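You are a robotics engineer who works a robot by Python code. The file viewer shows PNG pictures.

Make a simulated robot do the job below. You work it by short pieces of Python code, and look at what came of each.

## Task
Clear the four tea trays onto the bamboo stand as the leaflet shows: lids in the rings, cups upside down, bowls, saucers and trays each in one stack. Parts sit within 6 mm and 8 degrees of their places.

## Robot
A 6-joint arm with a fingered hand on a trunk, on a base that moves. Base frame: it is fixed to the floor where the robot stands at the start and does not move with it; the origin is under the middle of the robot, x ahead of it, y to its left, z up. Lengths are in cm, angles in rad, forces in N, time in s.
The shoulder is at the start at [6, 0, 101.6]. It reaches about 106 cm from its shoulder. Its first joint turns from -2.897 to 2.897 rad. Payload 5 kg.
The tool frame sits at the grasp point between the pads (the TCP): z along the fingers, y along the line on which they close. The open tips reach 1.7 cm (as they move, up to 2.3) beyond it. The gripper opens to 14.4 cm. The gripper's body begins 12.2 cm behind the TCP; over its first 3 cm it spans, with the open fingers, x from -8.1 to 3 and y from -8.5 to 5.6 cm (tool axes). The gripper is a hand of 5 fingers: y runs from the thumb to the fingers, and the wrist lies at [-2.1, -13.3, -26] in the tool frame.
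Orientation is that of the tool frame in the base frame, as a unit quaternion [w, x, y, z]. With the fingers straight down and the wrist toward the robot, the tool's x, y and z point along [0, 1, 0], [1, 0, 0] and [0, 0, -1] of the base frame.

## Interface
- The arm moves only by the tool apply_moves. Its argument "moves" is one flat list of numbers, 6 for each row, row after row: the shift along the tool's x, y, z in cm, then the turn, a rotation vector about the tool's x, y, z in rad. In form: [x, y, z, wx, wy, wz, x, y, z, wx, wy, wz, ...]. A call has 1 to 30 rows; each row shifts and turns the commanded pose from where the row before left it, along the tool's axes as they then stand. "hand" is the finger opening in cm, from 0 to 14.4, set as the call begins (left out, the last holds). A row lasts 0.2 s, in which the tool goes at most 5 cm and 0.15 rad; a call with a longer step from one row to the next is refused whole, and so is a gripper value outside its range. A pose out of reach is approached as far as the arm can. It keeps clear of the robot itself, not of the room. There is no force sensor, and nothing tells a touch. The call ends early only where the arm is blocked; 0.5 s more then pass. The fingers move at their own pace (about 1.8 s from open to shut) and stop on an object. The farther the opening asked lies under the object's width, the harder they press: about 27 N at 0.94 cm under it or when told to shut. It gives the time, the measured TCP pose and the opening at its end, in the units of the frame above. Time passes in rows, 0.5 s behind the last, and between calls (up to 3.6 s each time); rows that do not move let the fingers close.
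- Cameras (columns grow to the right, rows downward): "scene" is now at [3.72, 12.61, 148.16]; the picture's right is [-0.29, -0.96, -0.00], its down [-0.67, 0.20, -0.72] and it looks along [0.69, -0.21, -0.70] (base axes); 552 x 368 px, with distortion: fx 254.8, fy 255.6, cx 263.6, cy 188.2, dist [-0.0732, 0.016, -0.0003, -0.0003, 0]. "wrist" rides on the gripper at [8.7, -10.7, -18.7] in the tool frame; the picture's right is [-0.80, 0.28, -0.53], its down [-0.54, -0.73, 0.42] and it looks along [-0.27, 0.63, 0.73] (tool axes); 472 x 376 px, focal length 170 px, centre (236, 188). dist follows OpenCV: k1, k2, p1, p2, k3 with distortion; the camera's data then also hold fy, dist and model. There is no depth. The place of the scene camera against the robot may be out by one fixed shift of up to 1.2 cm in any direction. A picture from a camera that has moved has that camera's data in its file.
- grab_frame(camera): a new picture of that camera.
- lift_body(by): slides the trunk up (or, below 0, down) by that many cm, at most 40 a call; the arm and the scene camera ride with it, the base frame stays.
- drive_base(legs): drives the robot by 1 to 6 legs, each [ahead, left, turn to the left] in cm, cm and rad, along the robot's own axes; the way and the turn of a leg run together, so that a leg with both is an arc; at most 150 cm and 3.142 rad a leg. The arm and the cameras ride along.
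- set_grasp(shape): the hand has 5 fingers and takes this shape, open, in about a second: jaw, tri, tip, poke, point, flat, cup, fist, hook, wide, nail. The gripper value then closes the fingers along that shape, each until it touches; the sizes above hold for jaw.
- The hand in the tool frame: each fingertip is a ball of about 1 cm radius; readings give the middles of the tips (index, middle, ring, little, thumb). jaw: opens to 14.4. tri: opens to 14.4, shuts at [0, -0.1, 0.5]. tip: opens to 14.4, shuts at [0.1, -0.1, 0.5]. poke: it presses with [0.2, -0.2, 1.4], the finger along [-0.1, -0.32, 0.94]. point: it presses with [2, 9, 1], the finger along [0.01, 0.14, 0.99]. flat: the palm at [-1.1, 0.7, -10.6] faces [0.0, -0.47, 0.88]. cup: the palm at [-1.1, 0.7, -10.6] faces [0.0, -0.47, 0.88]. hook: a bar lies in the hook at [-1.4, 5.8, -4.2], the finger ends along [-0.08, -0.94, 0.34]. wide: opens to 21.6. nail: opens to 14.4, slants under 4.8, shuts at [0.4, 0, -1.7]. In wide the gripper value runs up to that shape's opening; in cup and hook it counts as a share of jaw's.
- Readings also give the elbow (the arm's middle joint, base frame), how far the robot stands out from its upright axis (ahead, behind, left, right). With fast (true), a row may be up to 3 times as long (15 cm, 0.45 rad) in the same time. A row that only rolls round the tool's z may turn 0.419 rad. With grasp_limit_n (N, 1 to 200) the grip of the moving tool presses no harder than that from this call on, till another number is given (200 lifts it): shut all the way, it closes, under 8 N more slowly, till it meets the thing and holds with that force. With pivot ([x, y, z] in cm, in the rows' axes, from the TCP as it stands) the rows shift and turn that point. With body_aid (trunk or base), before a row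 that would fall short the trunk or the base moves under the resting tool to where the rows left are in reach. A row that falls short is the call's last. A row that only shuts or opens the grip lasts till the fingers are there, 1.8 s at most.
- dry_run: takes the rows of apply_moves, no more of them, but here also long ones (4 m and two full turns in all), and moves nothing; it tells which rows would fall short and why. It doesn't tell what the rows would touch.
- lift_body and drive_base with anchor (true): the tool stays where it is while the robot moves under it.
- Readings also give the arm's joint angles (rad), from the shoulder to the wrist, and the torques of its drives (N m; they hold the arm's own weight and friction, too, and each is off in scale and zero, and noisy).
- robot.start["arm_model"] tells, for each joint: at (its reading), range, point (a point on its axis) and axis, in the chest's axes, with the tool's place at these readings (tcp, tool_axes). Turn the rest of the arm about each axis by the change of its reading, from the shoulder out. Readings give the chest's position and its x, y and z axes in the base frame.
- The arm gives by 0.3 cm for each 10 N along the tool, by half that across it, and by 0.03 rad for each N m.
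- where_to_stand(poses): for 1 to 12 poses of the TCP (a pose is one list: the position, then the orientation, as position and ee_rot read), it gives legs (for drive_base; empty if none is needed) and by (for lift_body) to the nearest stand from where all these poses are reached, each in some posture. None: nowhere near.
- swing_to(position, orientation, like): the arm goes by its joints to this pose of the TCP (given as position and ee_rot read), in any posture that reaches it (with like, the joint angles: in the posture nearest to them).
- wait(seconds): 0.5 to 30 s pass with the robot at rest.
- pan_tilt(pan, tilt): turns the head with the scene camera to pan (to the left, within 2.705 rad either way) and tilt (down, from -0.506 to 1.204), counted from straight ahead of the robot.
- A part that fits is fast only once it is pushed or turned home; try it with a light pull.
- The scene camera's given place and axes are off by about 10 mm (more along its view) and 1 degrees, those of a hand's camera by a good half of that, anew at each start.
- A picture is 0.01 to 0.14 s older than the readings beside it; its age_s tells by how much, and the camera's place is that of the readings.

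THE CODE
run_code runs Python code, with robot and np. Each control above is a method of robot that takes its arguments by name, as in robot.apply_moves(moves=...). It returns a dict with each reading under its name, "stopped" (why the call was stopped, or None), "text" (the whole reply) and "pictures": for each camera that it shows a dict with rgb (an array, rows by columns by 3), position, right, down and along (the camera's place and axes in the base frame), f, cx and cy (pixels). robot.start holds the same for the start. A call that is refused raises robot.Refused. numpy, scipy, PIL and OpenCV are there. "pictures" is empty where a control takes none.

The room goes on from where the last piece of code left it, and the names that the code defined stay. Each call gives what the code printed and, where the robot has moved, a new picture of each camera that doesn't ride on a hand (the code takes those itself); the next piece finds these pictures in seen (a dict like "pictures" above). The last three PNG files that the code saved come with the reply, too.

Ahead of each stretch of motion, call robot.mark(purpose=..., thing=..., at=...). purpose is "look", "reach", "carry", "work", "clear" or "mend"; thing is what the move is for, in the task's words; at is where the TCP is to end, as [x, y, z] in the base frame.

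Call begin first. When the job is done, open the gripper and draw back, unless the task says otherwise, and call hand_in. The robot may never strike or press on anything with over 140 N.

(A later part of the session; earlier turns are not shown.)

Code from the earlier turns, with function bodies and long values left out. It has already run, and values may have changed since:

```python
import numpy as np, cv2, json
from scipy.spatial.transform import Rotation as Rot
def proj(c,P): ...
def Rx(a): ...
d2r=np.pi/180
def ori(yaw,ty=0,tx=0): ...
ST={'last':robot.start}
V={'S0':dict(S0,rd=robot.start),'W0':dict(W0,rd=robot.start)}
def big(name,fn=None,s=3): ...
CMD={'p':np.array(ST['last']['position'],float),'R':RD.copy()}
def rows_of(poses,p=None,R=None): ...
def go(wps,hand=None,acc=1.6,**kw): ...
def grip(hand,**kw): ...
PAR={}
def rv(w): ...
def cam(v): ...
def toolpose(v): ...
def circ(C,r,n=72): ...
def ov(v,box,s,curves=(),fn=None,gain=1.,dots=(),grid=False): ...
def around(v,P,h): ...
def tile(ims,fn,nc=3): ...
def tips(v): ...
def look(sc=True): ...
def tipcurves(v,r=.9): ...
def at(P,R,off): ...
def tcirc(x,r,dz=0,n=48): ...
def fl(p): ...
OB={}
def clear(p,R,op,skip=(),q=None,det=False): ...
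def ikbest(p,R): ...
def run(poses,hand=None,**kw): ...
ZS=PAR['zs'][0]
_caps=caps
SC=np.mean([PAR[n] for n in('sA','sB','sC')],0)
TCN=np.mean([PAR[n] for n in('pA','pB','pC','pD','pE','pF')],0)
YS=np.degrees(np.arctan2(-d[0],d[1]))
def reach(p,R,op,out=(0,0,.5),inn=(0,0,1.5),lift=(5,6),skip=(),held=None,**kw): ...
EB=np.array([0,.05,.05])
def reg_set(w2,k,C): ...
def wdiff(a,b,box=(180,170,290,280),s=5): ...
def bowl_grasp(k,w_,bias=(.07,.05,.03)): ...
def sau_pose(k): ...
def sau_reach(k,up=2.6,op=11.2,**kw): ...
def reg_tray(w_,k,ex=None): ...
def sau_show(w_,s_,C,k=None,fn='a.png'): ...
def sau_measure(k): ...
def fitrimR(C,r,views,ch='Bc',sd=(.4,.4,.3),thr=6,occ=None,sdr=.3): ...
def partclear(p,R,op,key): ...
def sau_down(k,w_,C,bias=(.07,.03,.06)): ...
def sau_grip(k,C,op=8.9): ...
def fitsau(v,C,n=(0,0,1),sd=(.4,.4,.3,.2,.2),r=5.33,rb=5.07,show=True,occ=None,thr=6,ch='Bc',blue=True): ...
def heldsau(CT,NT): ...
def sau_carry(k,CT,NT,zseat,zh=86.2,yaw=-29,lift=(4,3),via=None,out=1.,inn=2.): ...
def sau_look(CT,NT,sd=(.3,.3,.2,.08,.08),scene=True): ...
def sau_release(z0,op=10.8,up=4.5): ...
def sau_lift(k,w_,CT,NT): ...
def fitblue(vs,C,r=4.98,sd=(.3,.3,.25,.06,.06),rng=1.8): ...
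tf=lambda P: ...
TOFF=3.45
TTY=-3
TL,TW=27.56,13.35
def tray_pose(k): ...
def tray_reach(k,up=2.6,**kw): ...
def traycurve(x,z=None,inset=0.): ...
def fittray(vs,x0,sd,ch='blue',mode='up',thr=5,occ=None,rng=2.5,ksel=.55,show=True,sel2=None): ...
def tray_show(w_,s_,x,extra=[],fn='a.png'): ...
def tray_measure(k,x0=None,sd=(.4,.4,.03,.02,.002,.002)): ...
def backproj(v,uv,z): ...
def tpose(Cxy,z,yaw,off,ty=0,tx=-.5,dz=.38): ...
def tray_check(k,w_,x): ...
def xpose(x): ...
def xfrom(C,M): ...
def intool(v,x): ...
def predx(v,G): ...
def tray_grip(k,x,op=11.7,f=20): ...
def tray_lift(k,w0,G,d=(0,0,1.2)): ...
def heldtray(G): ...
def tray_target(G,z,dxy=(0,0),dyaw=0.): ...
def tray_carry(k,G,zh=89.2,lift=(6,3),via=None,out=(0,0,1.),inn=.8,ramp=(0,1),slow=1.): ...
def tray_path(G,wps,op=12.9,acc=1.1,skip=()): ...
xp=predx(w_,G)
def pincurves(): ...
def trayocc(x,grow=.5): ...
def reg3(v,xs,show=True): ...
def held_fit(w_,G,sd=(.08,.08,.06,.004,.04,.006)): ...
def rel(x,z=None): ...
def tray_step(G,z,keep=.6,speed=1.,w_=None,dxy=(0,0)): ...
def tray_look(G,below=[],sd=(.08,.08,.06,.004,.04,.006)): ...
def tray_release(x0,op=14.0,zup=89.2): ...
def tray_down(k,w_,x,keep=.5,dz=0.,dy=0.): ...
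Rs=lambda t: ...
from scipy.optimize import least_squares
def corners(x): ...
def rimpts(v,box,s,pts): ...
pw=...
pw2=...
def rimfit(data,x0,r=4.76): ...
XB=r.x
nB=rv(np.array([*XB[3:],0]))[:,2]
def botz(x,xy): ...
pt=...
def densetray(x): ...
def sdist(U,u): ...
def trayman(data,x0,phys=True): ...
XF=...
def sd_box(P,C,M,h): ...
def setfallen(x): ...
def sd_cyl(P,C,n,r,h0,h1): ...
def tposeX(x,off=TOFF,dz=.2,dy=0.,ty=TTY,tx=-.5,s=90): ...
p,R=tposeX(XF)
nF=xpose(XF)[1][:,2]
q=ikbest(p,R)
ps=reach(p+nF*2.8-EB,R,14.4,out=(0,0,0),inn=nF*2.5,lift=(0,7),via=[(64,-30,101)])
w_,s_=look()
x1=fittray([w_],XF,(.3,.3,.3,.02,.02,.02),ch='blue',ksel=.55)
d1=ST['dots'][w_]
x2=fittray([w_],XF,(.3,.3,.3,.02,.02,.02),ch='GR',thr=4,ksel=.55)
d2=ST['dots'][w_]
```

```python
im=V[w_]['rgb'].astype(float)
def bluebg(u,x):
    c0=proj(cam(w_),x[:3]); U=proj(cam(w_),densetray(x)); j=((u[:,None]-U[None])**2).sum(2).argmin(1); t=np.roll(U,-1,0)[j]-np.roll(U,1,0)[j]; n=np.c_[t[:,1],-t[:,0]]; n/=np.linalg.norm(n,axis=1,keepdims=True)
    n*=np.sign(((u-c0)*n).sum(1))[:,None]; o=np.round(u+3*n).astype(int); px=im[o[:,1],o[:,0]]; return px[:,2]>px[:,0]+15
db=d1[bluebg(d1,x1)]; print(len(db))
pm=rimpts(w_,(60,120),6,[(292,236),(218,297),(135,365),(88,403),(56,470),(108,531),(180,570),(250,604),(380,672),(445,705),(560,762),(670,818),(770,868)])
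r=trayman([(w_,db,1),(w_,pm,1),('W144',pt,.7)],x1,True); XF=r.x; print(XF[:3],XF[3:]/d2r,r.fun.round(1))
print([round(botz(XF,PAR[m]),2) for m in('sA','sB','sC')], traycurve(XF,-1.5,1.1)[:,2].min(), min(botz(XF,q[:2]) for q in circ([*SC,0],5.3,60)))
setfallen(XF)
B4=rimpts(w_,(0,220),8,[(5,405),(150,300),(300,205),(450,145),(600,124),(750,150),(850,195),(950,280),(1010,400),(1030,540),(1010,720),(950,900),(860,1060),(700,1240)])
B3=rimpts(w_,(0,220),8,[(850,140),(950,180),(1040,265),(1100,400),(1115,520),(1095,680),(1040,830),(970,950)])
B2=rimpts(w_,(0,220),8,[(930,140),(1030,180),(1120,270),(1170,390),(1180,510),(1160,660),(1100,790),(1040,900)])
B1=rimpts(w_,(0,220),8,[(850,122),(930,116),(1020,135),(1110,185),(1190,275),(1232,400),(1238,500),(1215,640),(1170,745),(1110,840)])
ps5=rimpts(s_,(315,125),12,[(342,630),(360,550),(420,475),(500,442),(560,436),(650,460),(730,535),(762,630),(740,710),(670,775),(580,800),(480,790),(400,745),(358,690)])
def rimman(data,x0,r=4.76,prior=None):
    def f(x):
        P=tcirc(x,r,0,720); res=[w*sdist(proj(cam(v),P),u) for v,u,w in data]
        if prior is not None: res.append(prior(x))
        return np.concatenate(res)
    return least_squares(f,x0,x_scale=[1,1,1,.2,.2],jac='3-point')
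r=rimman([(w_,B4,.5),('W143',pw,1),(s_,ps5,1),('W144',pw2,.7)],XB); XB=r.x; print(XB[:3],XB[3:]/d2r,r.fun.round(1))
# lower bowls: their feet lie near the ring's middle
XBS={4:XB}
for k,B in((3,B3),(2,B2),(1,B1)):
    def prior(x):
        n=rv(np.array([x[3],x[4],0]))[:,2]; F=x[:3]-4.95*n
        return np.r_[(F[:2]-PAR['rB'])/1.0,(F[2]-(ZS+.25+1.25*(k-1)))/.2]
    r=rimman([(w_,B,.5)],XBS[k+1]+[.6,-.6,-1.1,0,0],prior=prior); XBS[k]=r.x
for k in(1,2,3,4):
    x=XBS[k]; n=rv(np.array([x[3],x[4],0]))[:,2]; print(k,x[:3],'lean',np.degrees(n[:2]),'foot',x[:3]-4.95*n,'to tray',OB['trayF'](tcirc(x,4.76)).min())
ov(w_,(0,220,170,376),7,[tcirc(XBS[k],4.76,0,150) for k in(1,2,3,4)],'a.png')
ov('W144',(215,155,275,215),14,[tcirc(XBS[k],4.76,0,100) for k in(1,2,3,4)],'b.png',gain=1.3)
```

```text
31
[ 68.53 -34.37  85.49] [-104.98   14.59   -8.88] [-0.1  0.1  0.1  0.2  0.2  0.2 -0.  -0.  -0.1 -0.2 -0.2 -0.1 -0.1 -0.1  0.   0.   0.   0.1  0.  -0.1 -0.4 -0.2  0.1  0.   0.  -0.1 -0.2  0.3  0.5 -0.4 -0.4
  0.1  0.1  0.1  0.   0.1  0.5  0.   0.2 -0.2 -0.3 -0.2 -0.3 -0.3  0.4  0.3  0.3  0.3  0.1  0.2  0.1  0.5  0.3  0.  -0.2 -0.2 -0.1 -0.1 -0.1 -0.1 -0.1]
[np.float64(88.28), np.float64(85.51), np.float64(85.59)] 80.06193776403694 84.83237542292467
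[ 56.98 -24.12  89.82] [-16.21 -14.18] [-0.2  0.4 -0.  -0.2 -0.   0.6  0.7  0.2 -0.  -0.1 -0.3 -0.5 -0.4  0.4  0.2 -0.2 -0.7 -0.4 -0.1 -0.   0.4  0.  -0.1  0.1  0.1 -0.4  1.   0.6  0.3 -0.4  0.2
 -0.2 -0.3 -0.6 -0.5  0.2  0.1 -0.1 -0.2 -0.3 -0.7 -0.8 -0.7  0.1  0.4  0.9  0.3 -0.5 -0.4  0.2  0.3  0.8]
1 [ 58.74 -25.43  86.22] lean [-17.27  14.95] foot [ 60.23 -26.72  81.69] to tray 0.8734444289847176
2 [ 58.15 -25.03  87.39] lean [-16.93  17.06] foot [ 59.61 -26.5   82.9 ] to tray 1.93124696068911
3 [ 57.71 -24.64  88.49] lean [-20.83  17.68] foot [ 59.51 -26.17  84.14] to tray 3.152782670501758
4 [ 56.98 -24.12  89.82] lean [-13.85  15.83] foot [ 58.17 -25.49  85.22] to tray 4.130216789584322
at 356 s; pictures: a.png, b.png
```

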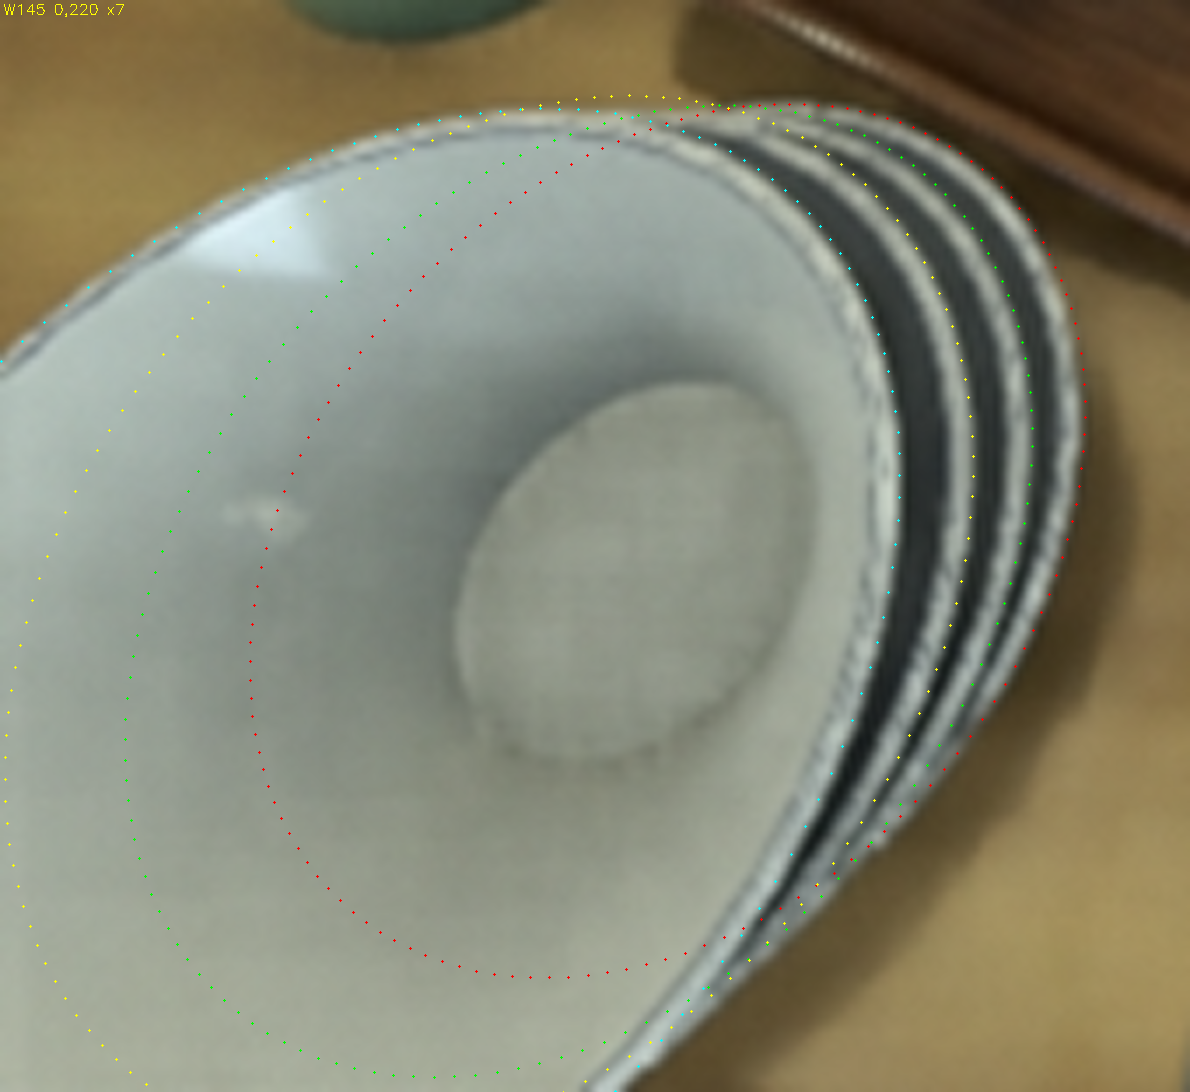

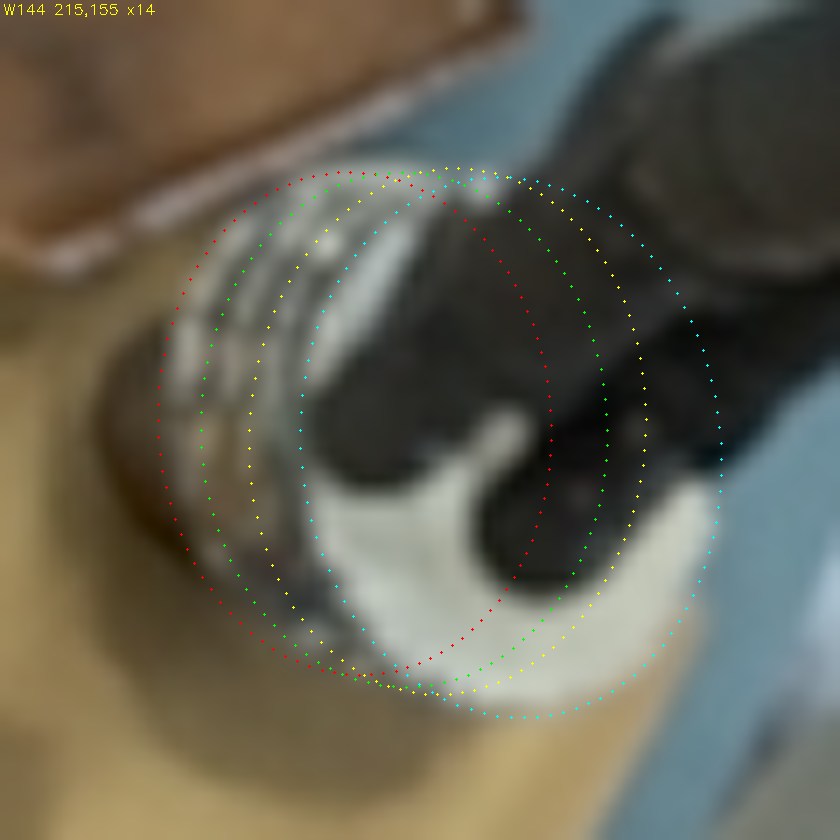

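```python
OB['stackL']=lambda P:np.min([sd_cyl(P,XBS[k][:3],rv(np.array([*XBS[k][3:],0]))[:,2],4.8,-1.,0.05) for k in(1,2,3,4)]+[sd_cyl(P,np.array([59.7,-26.4,83.]),nB,3.8,-1.5,2.5)],axis=0)
OB.pop('stackB')
def tray_checkX(w_,x):
    p_,R_=toolpose(w_); C,M=xpose(x); T_=(tips(w_)[[0,1,4]]-C)@M
    print('tips across',T_[:,1],'along',T_[:,0],'over rim',T_[:,2],'hand y in tray',M.T@R_[:,1])
def tray_downX(w_,x,keep=.5,**kw):
    p_,R_=toolpose(w_); p,R=tposeX(x,**kw); n=xpose(x)[1][:,2]
    e=(p_-CMD['p'])*keep; eR=Rot.from_matrix(R_@CMD['R'].T).as_rotvec()*keep; pc=p-e; Rc=rv(-eR)@R; d=pc-CMD['p']
    print('step',d,clear(p,R,14.4,det=True))
    go([(CMD['p']+d-.6*(d@n)*n,Rc,.8,1.2),(pc,None,0,.8)])
def fitF(w_,x,sd=(.3,.3,.2,.02,.01,.01)):
    global im
    im=V[w_]['rgb'].astype(float)
    def sel2(c,P):
        U=proj(c,P); t=np.roll(U,-1,0)-np.roll(U,1,0); n=np.c_[t[:,1],-t[:,0]]; n/=np.linalg.norm(n,axis=1,keepdims=True)
        n*=np.sign(((U-U.mean(0))*n).sum(1))[:,None]; o=np.clip(np.round(U+4*n).astype(int),0,[471,375]); px=im[o[:,1],o[:,0]]; return px[:,2]>px[:,0]+12
    return fittray([w_],x,sd,sel2=sel2)
tray_checkX(w_,XF)
tray_downX(w_,XF)
w_,s_=look(); tray_checkX(w_,XF); x=fitF(w_,XF); tray_checkX(w_,x)
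ov(w_,(60,110,300,330),5,[traycurve(XF),traycurve(x)]+tipcurves(w_),'a.png',gain=1.3,dots=ST['dots'][w_])
ov(s_,(315,120,415,205),11,[traycurve(XF)]+tipcurves(s_),'b.png',gain=1.2)
```

```text
tips across [ 7.91  8.25 -8.21] along [2.35 4.84 3.75] over rim [2.28 2.49 2.41] hand y in tray [-0.01  1.    0.01]
step [ 0.38  0.84 -2.47] [(0.53, 'trayF', 'indextip'), (1.58, 'stand', 'thumbtip'), (2.39, 'table', 'thumbtip')]
t 359.5 p [67.93, -37.65, 84.75] err [ 0.29 -0.1  -0.01] rot [-0.1  -0.09 -0.19] open 13.76 J [0.929, 0.433, 0.0, 1.611, 0.651, 0.925, -1.381] tau [0.13, -28.27, -0.16, -16.57, 2.09, 0.18, -0.16]
view 146: tool [ 67.63 -37.61  84.67] err [-0.01 -0.05 -0.09] rot [ 0.09 -0.2  -0.09] tips [1.28, 7.9, 0.55] [-1.22, 8.22, 0.47] [0.01, -8.23, 0.28]
tips across [ 7.84  8.16 -8.29] along [2.21 4.7  3.46] over rim [-0.37 -0.16 -0.21] hand y in tray [0.   1.   0.01]
tray [ 68.45 -34.39  85.41] yaw,tilt [-104.82   14.73   -8.16] sd [0.05 0.05 0.03] [0.29 0.38 0.31] [('W146', 34, 0.0, 0.9)]
tips across [ 7.93  8.24 -8.21] along [2.16 4.65 3.39] over rim [-0.2   0.01 -0.25] hand y in tray [0.   1.   0.02]
at 361 s; pictures: scene, a.png, b.png
```

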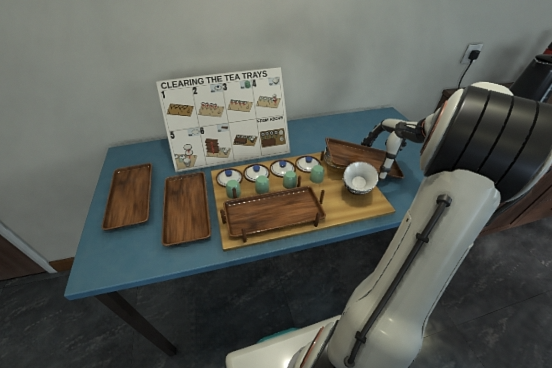

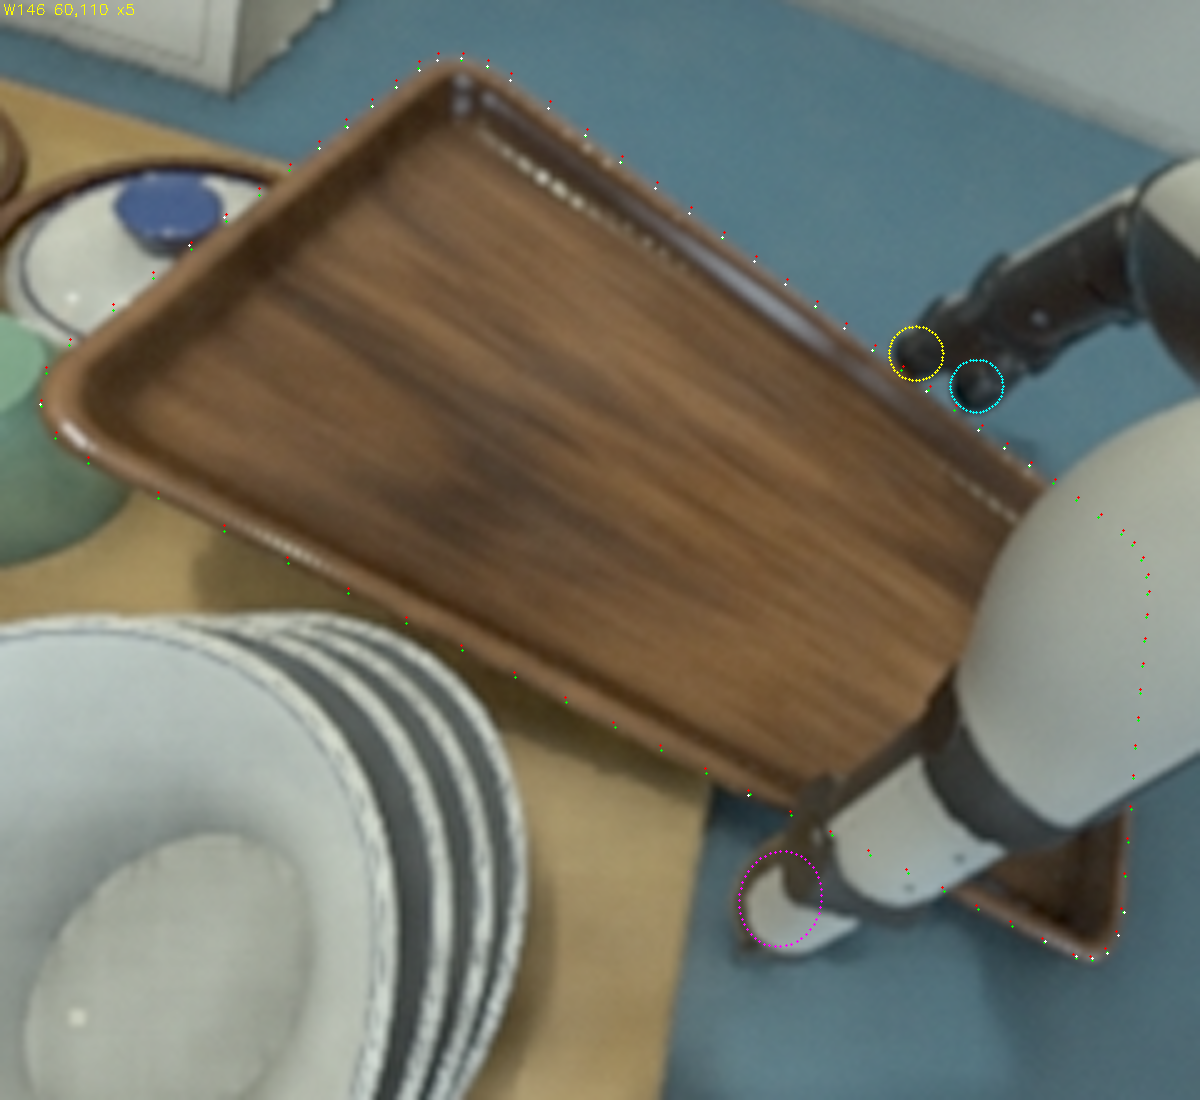

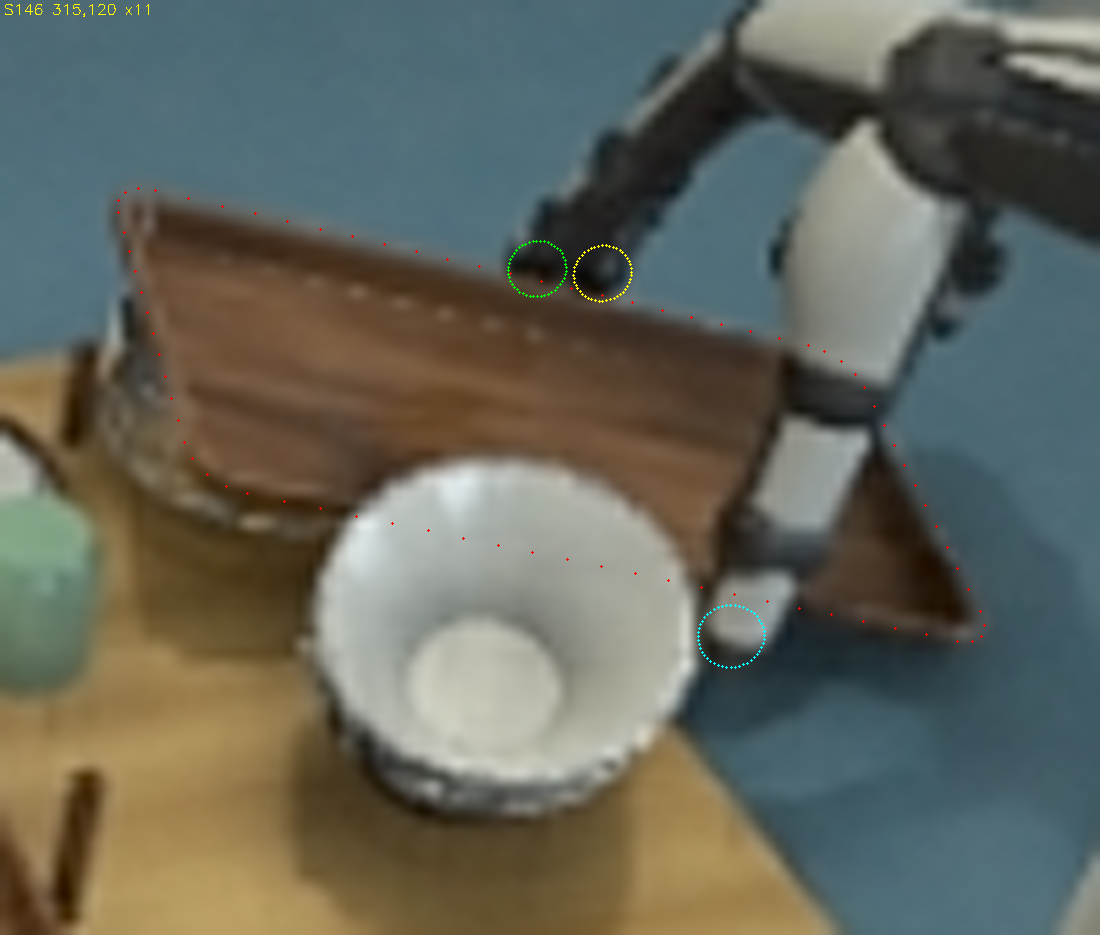

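```python
for c in _caps(13.): print(np.round(c[0],1),np.round(c[1],1),c[2:])
ims=[]
for v in ['S131','S132','S134','S137','S139','S140']:
    if v in V:
        p_,R_=toolpose('W'+v[1:]); ims.append(ov(v,around(v,p_+[0,0,3],36),8,tipcurves('W'+v[1:]),gain=1.4))
tile(ims,'a.png',3)
tile([ov(v,(190,240,280,320),7,tipcurves(v),gain=1.5) for v in('W132','W140')]+[ov(v,(215,150,295,215),8,tipcurves(v),gain=1.5) for v in('W132','W140')],'b.png',2)
```

```text
[ 1.9  4.  -9.5] [ 1.6  7.3 -5. ] (1.25, 1.15, 'index')
[ 1.6  7.3 -5. ] [ 1.4  8.1 -2. ] (1.15, 1.1, 'index')
[ 1.4  8.1 -2. ] [1.2 7.4 0.5] (1.1, 0.9, 'indextip')
[-1.   4.3 -9.3] [-1.2  7.5 -4.9] (1.25, 1.15, 'middle')
[-1.2  7.5 -4.9] [-1.2  8.2 -1.8] (1.15, 1.1, 'middle')
[-1.2  8.2 -1.8] [-1.3  7.5  0.6] (1.1, 0.9, 'middletip')
[-3.7  4.  -9.7] [-3.7  2.8 -4.7] (1.25, 1.15, 'ring')
[-3.7  2.8 -4.7] [-3.6  0.  -5.2] (1.15, 1.1, 'ring')
[-3.6  0.  -5.2] [-3.5 -1.1 -7.8] (1.1, 0.9, 'ringtip')
[ -6.6   3.  -10.7] [-6.1  2.4 -5.9] (1.25, 1.15, 'little')
[-6.1  2.4 -5.9] [-5.6 -0.1 -6.3] (1.15, 1.1, 'little')
[-5.6 -0.1 -6.3] [-5.2 -1.2 -8.8] (1.1, 0.9, 'littletip')
[  0.8  -4.3 -12.5] [ 0.1 -6.8 -6. ] (2.0, 1.7, 'thumb')
[ 0.1 -6.8 -6. ] [ 0.  -7.8 -2.2] (1.4, 1.25, 'thumb')
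[ 0.  -7.8 -2.2] [ 0.  -7.6  0.4] (1.2, 0.95, 'thumbtip')
[  1.5   3.5 -10.5] [  0.3  -6.3 -16.5] (1.9, 2.4, 'palm')
[ -6.3   2.6 -11.3] [ -5.3  -6.3 -16.5] (1.9, 2.4, 'palm')
[ -2.3   3.5 -10.5] [ -2.1  -6.5 -17. ] (2, 3.6, 'palm')
[ -2.1  -8.8 -20. ] [ -2.1 -13.3 -26. ] (4.3, 5.5, 'wrist')
[  9.1 -11.4 -19.6] [  0.5  -9.  -20.3] (2.0, 1.3, 'camera')
at 361 s; pictures: a.png, b.png
```

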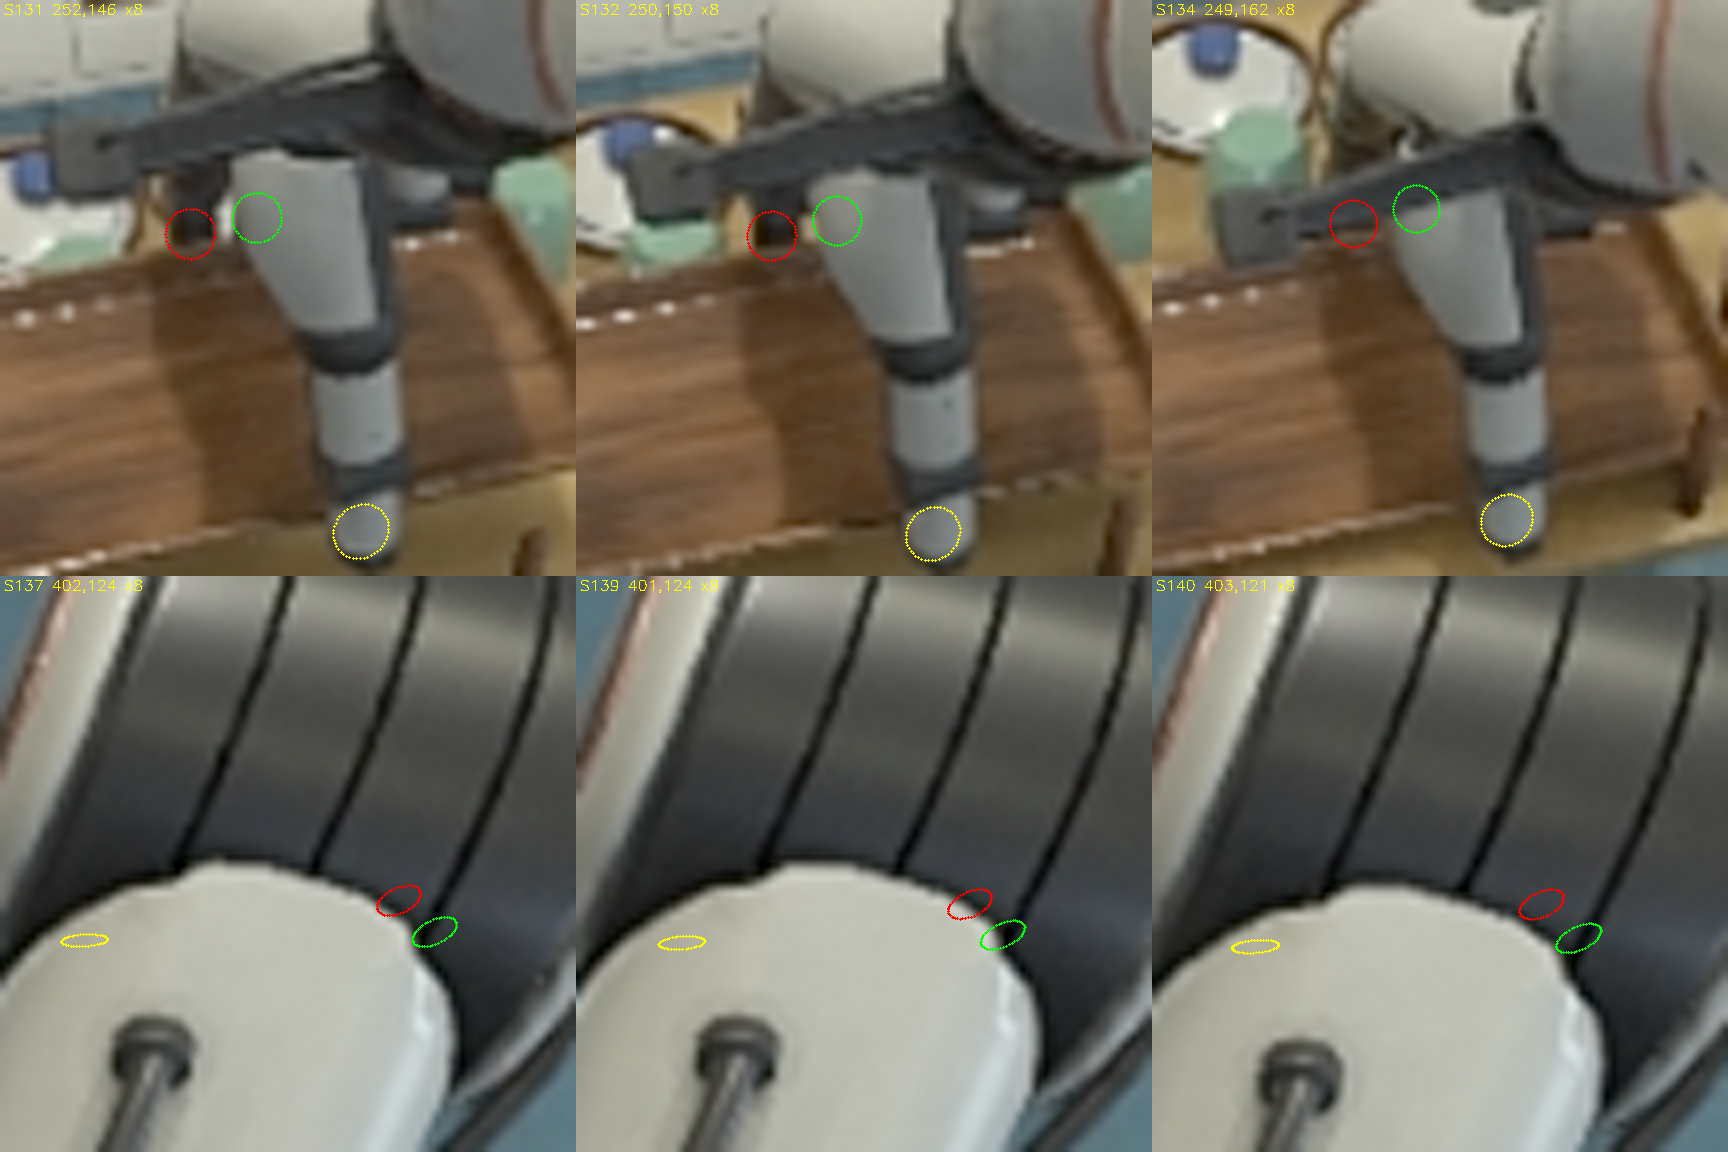

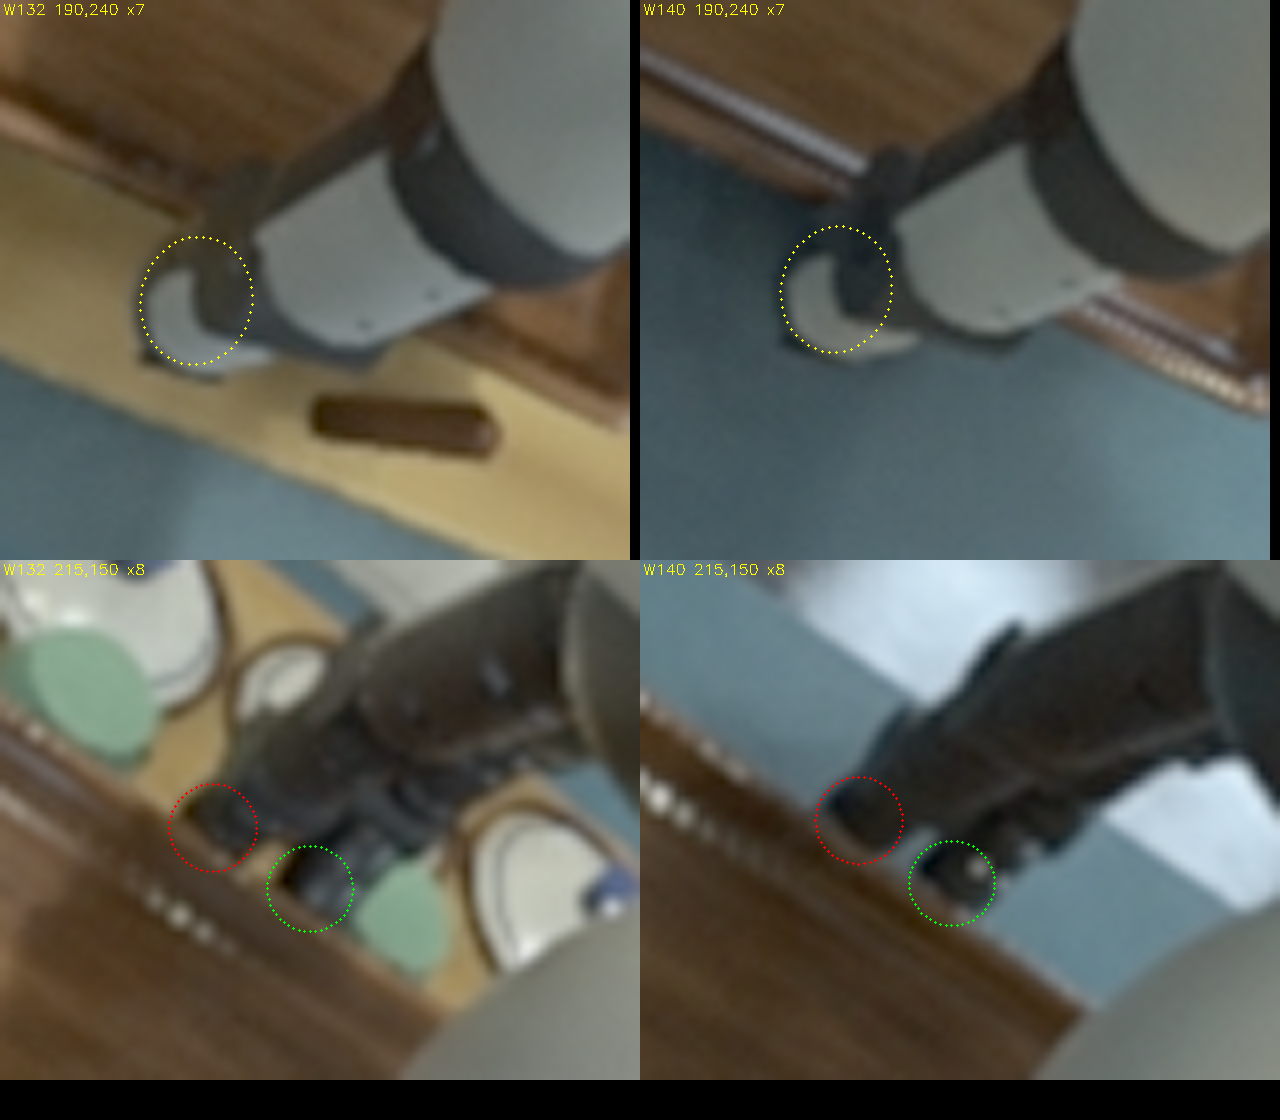

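```python
nF=xpose(XF)[1][:,2]
go([(CMD['p']-.22*nF+.12*CMD['R'][:,1],CMD['R']@Rx(.4*d2r),0,.4)])
r=grip(11.7,grasp_limit_n=25)
w0=w_; w_,s_=look(); tray_checkX(w_,XF); x=fitF(w_,XF,(.4,.4,.2,.03,.02,.012)); tray_checkX(w_,x); G=intool(w_,x)
ov(w_,(60,110,300,330),5,[traycurve(XF),traycurve(x)]+tipcurves(w_),'a.png',gain=1.3,dots=ST['dots'][w_])
ov(s_,(315,120,415,205),11,[traycurve(XF),traycurve(x)]+tipcurves(s_),'b.png',gain=1.2)
```

```text
t 363.7 p [67.9, -37.5, 84.51] err [ 0.11  0.03 -0.05] rot [ 0.22  0.14 -0.28] open 13.76 J [0.925, 0.442, 0.0, 1.6, 0.634, 0.927, -1.363] tau [0.2, -28.87, -0.05, -16.81, 2.08, 0.31, -0.12]
t 365.1 p [67.86, -37.56, 84.61] err [ 0.07 -0.03  0.05] rot [ 0.18 -0.18 -0.32] open 13.35 J [0.925, 0.44, 0.0, 1.602, 0.637, 0.927, -1.365] tau [-0.29, -27.22, 0.11, -15.86, 1.73, 0.36, -0.12]
view 147: tool [ 67.72 -37.69  84.56] err [-0.07 -0.16 -0.  ] rot [ 0.11 -0.09 -0.23] tips [1.18, 7.53, 0.73] [-1.21, 7.44, 0.57] [0.06, -7.4, 0.56]
tips across [ 7.57  7.47 -7.36] along [2.43 4.81 3.49] over rim [-0.7  -0.42 -0.52] hand y in tray [0. 1. 0.]
tray [ 68.7  -34.5   85.39] yaw,tilt [-104.64   14.6    -7.55] sd [0.06 0.07 0.04] [0.44 0.54 0.37] [('W147', 30, 0.0, 1.0)]
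tips across [ 7.39  7.28 -7.55] along [2.34 4.72 3.35] over rim [-0.46 -0.19 -0.61] hand y in tray [0.01 1.   0.03]
in tool [ 3.44  0.14 -0.02] normal [-0.05  0.03 -1.  ] long axis [-1.    0.01  0.05]
at 365 s; pictures: scene, a.png, b.png
```

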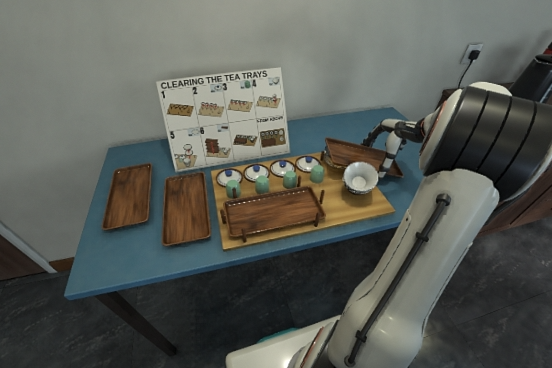

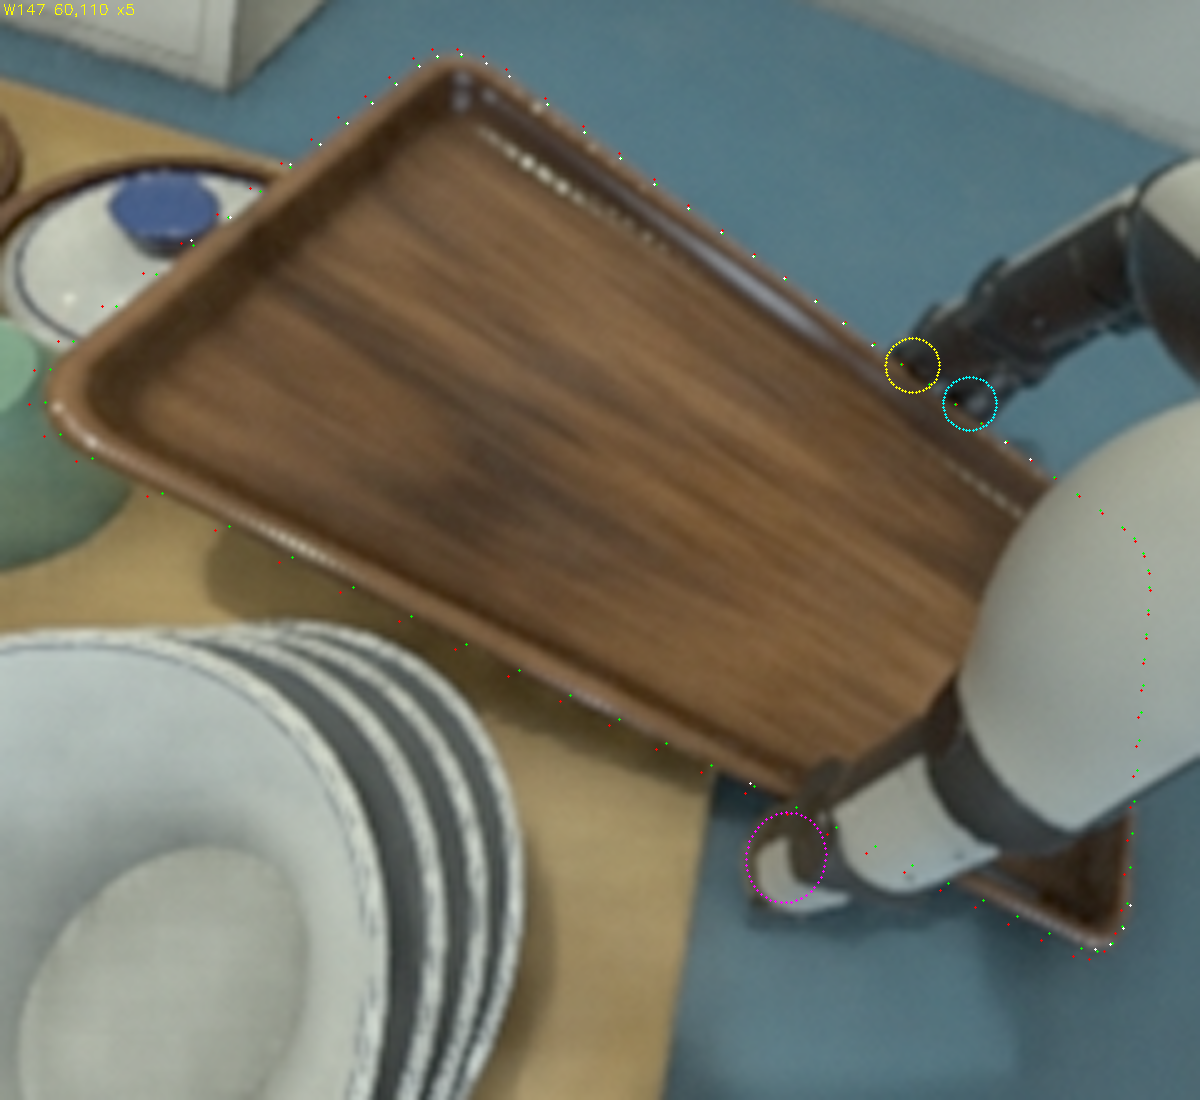

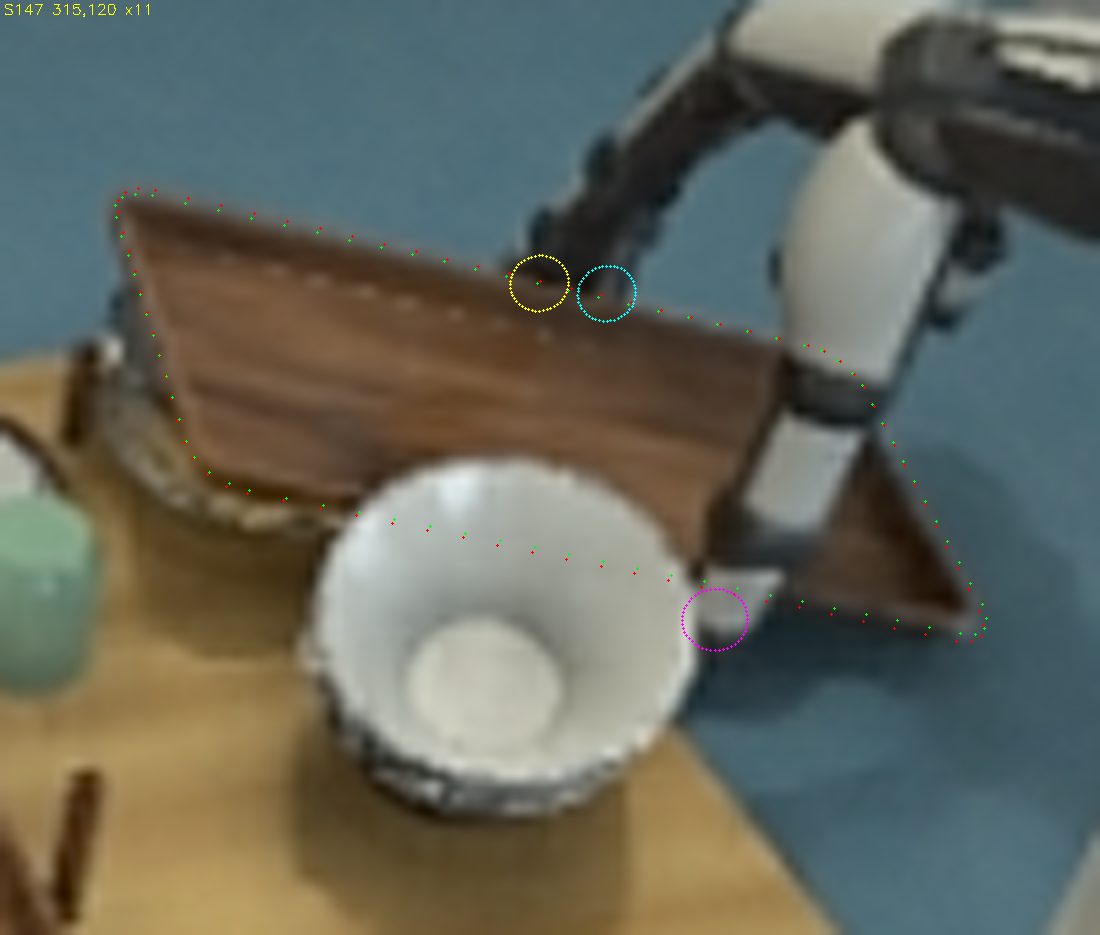

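```python
w0=w_
robot.mark(purpose='mend',thing='fallen tray, off the saucers and onto the tray stack',at=fl(tpose(TCN,83.9,YS,TOFF,TTY)[0]))
go([(CMD['p']+[.3,0,.7],None,.4,.6),(CMD['p']+[1.2,-.3,2.0],None,0,.9)])
w_,s_=look(); xp=predx(w_,G); x=fitF(w_,xp,(.2,.2,.15,.02,.04,.015)); tray_checkX(w_,x); G1=intool(w_,x)
ov(w_,(60,110,300,330),5,[traycurve(xp),traycurve(x)]+tipcurves(w_),'a.png',gain=1.3,dots=ST['dots'][w_])
ov(s_,(315,115,415,205),11,[traycurve(xp),traycurve(x)]+tipcurves(s_),'b.png',gain=1.2)
tile(wdiff(w0,w_,(60,110,300,330),2.5),'c.png')
```

```text
t 366.3 p [69.02, -37.77, 86.62] err [0.03 0.06 0.06] rot [ 0.18 -0.03 -0.21] open 13.31 J [0.909, 0.442, 0.0, 1.546, 0.585, 0.955, -1.304] tau [0.14, -29.73, 0.0, -17.33, 2.4, 0.19, -0.09]
view 148: tool [ 69.14 -37.58  86.54] err [ 0.15  0.25 -0.02] rot [ 0.07 -0.01 -0.16] tips [1.16, 7.4, 0.72] [-1.25, 7.56, 0.6] [0.06, -7.4, 0.56]
Traceback (most recent call last):
  File "code209", line 4, in <module>
    w_,s_=look(); xp=predx(w_,G); x=fitF(w_,xp,(.2,.2,.15,.02,.04,.015)); tray_checkX(w_,x); G1=intool(w_,x)
                                    ~~~~^^^^^^^^^^^^^^^^^^^^^^^^^^^^^^^^
  File "code206", line 17, in fitF
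    return fittray([w_],x,sd,sel2=sel2)
  File "code166", line 19, in fittray
    if show: print('tray',x[:3],'yaw,tilt',x[3:]/d2r,'sd',SD['Z'][:3],SD['Z'][3:]/d2r,[(k[0],len(OBS[k]['idx']),round(float(np.mean(resid(k))),1),round(float(np.sqrt(np.mean(resid(k)**2))),1)) for k in keys])
                                                          ~~^^^^^
KeyError: 'Z'
at 366 s; pictures: scene
```

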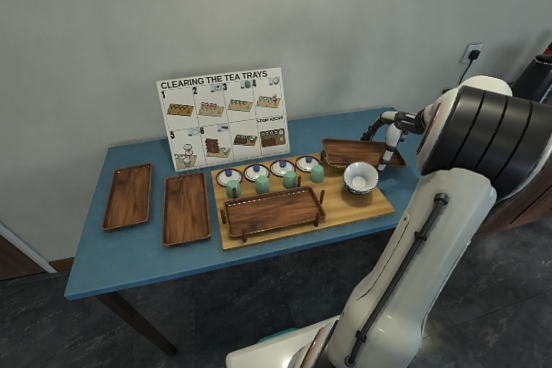

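```python
ov(w_,(60,110,300,330),5,[traycurve(xp)]+tipcurves(w_),'a.png',gain=1.3)
ov(s_,(315,115,415,205),11,[traycurve(xp)]+tipcurves(s_),'b.png',gain=1.2)
```

```text
at 366 s; pictures: a.png, b.png
```

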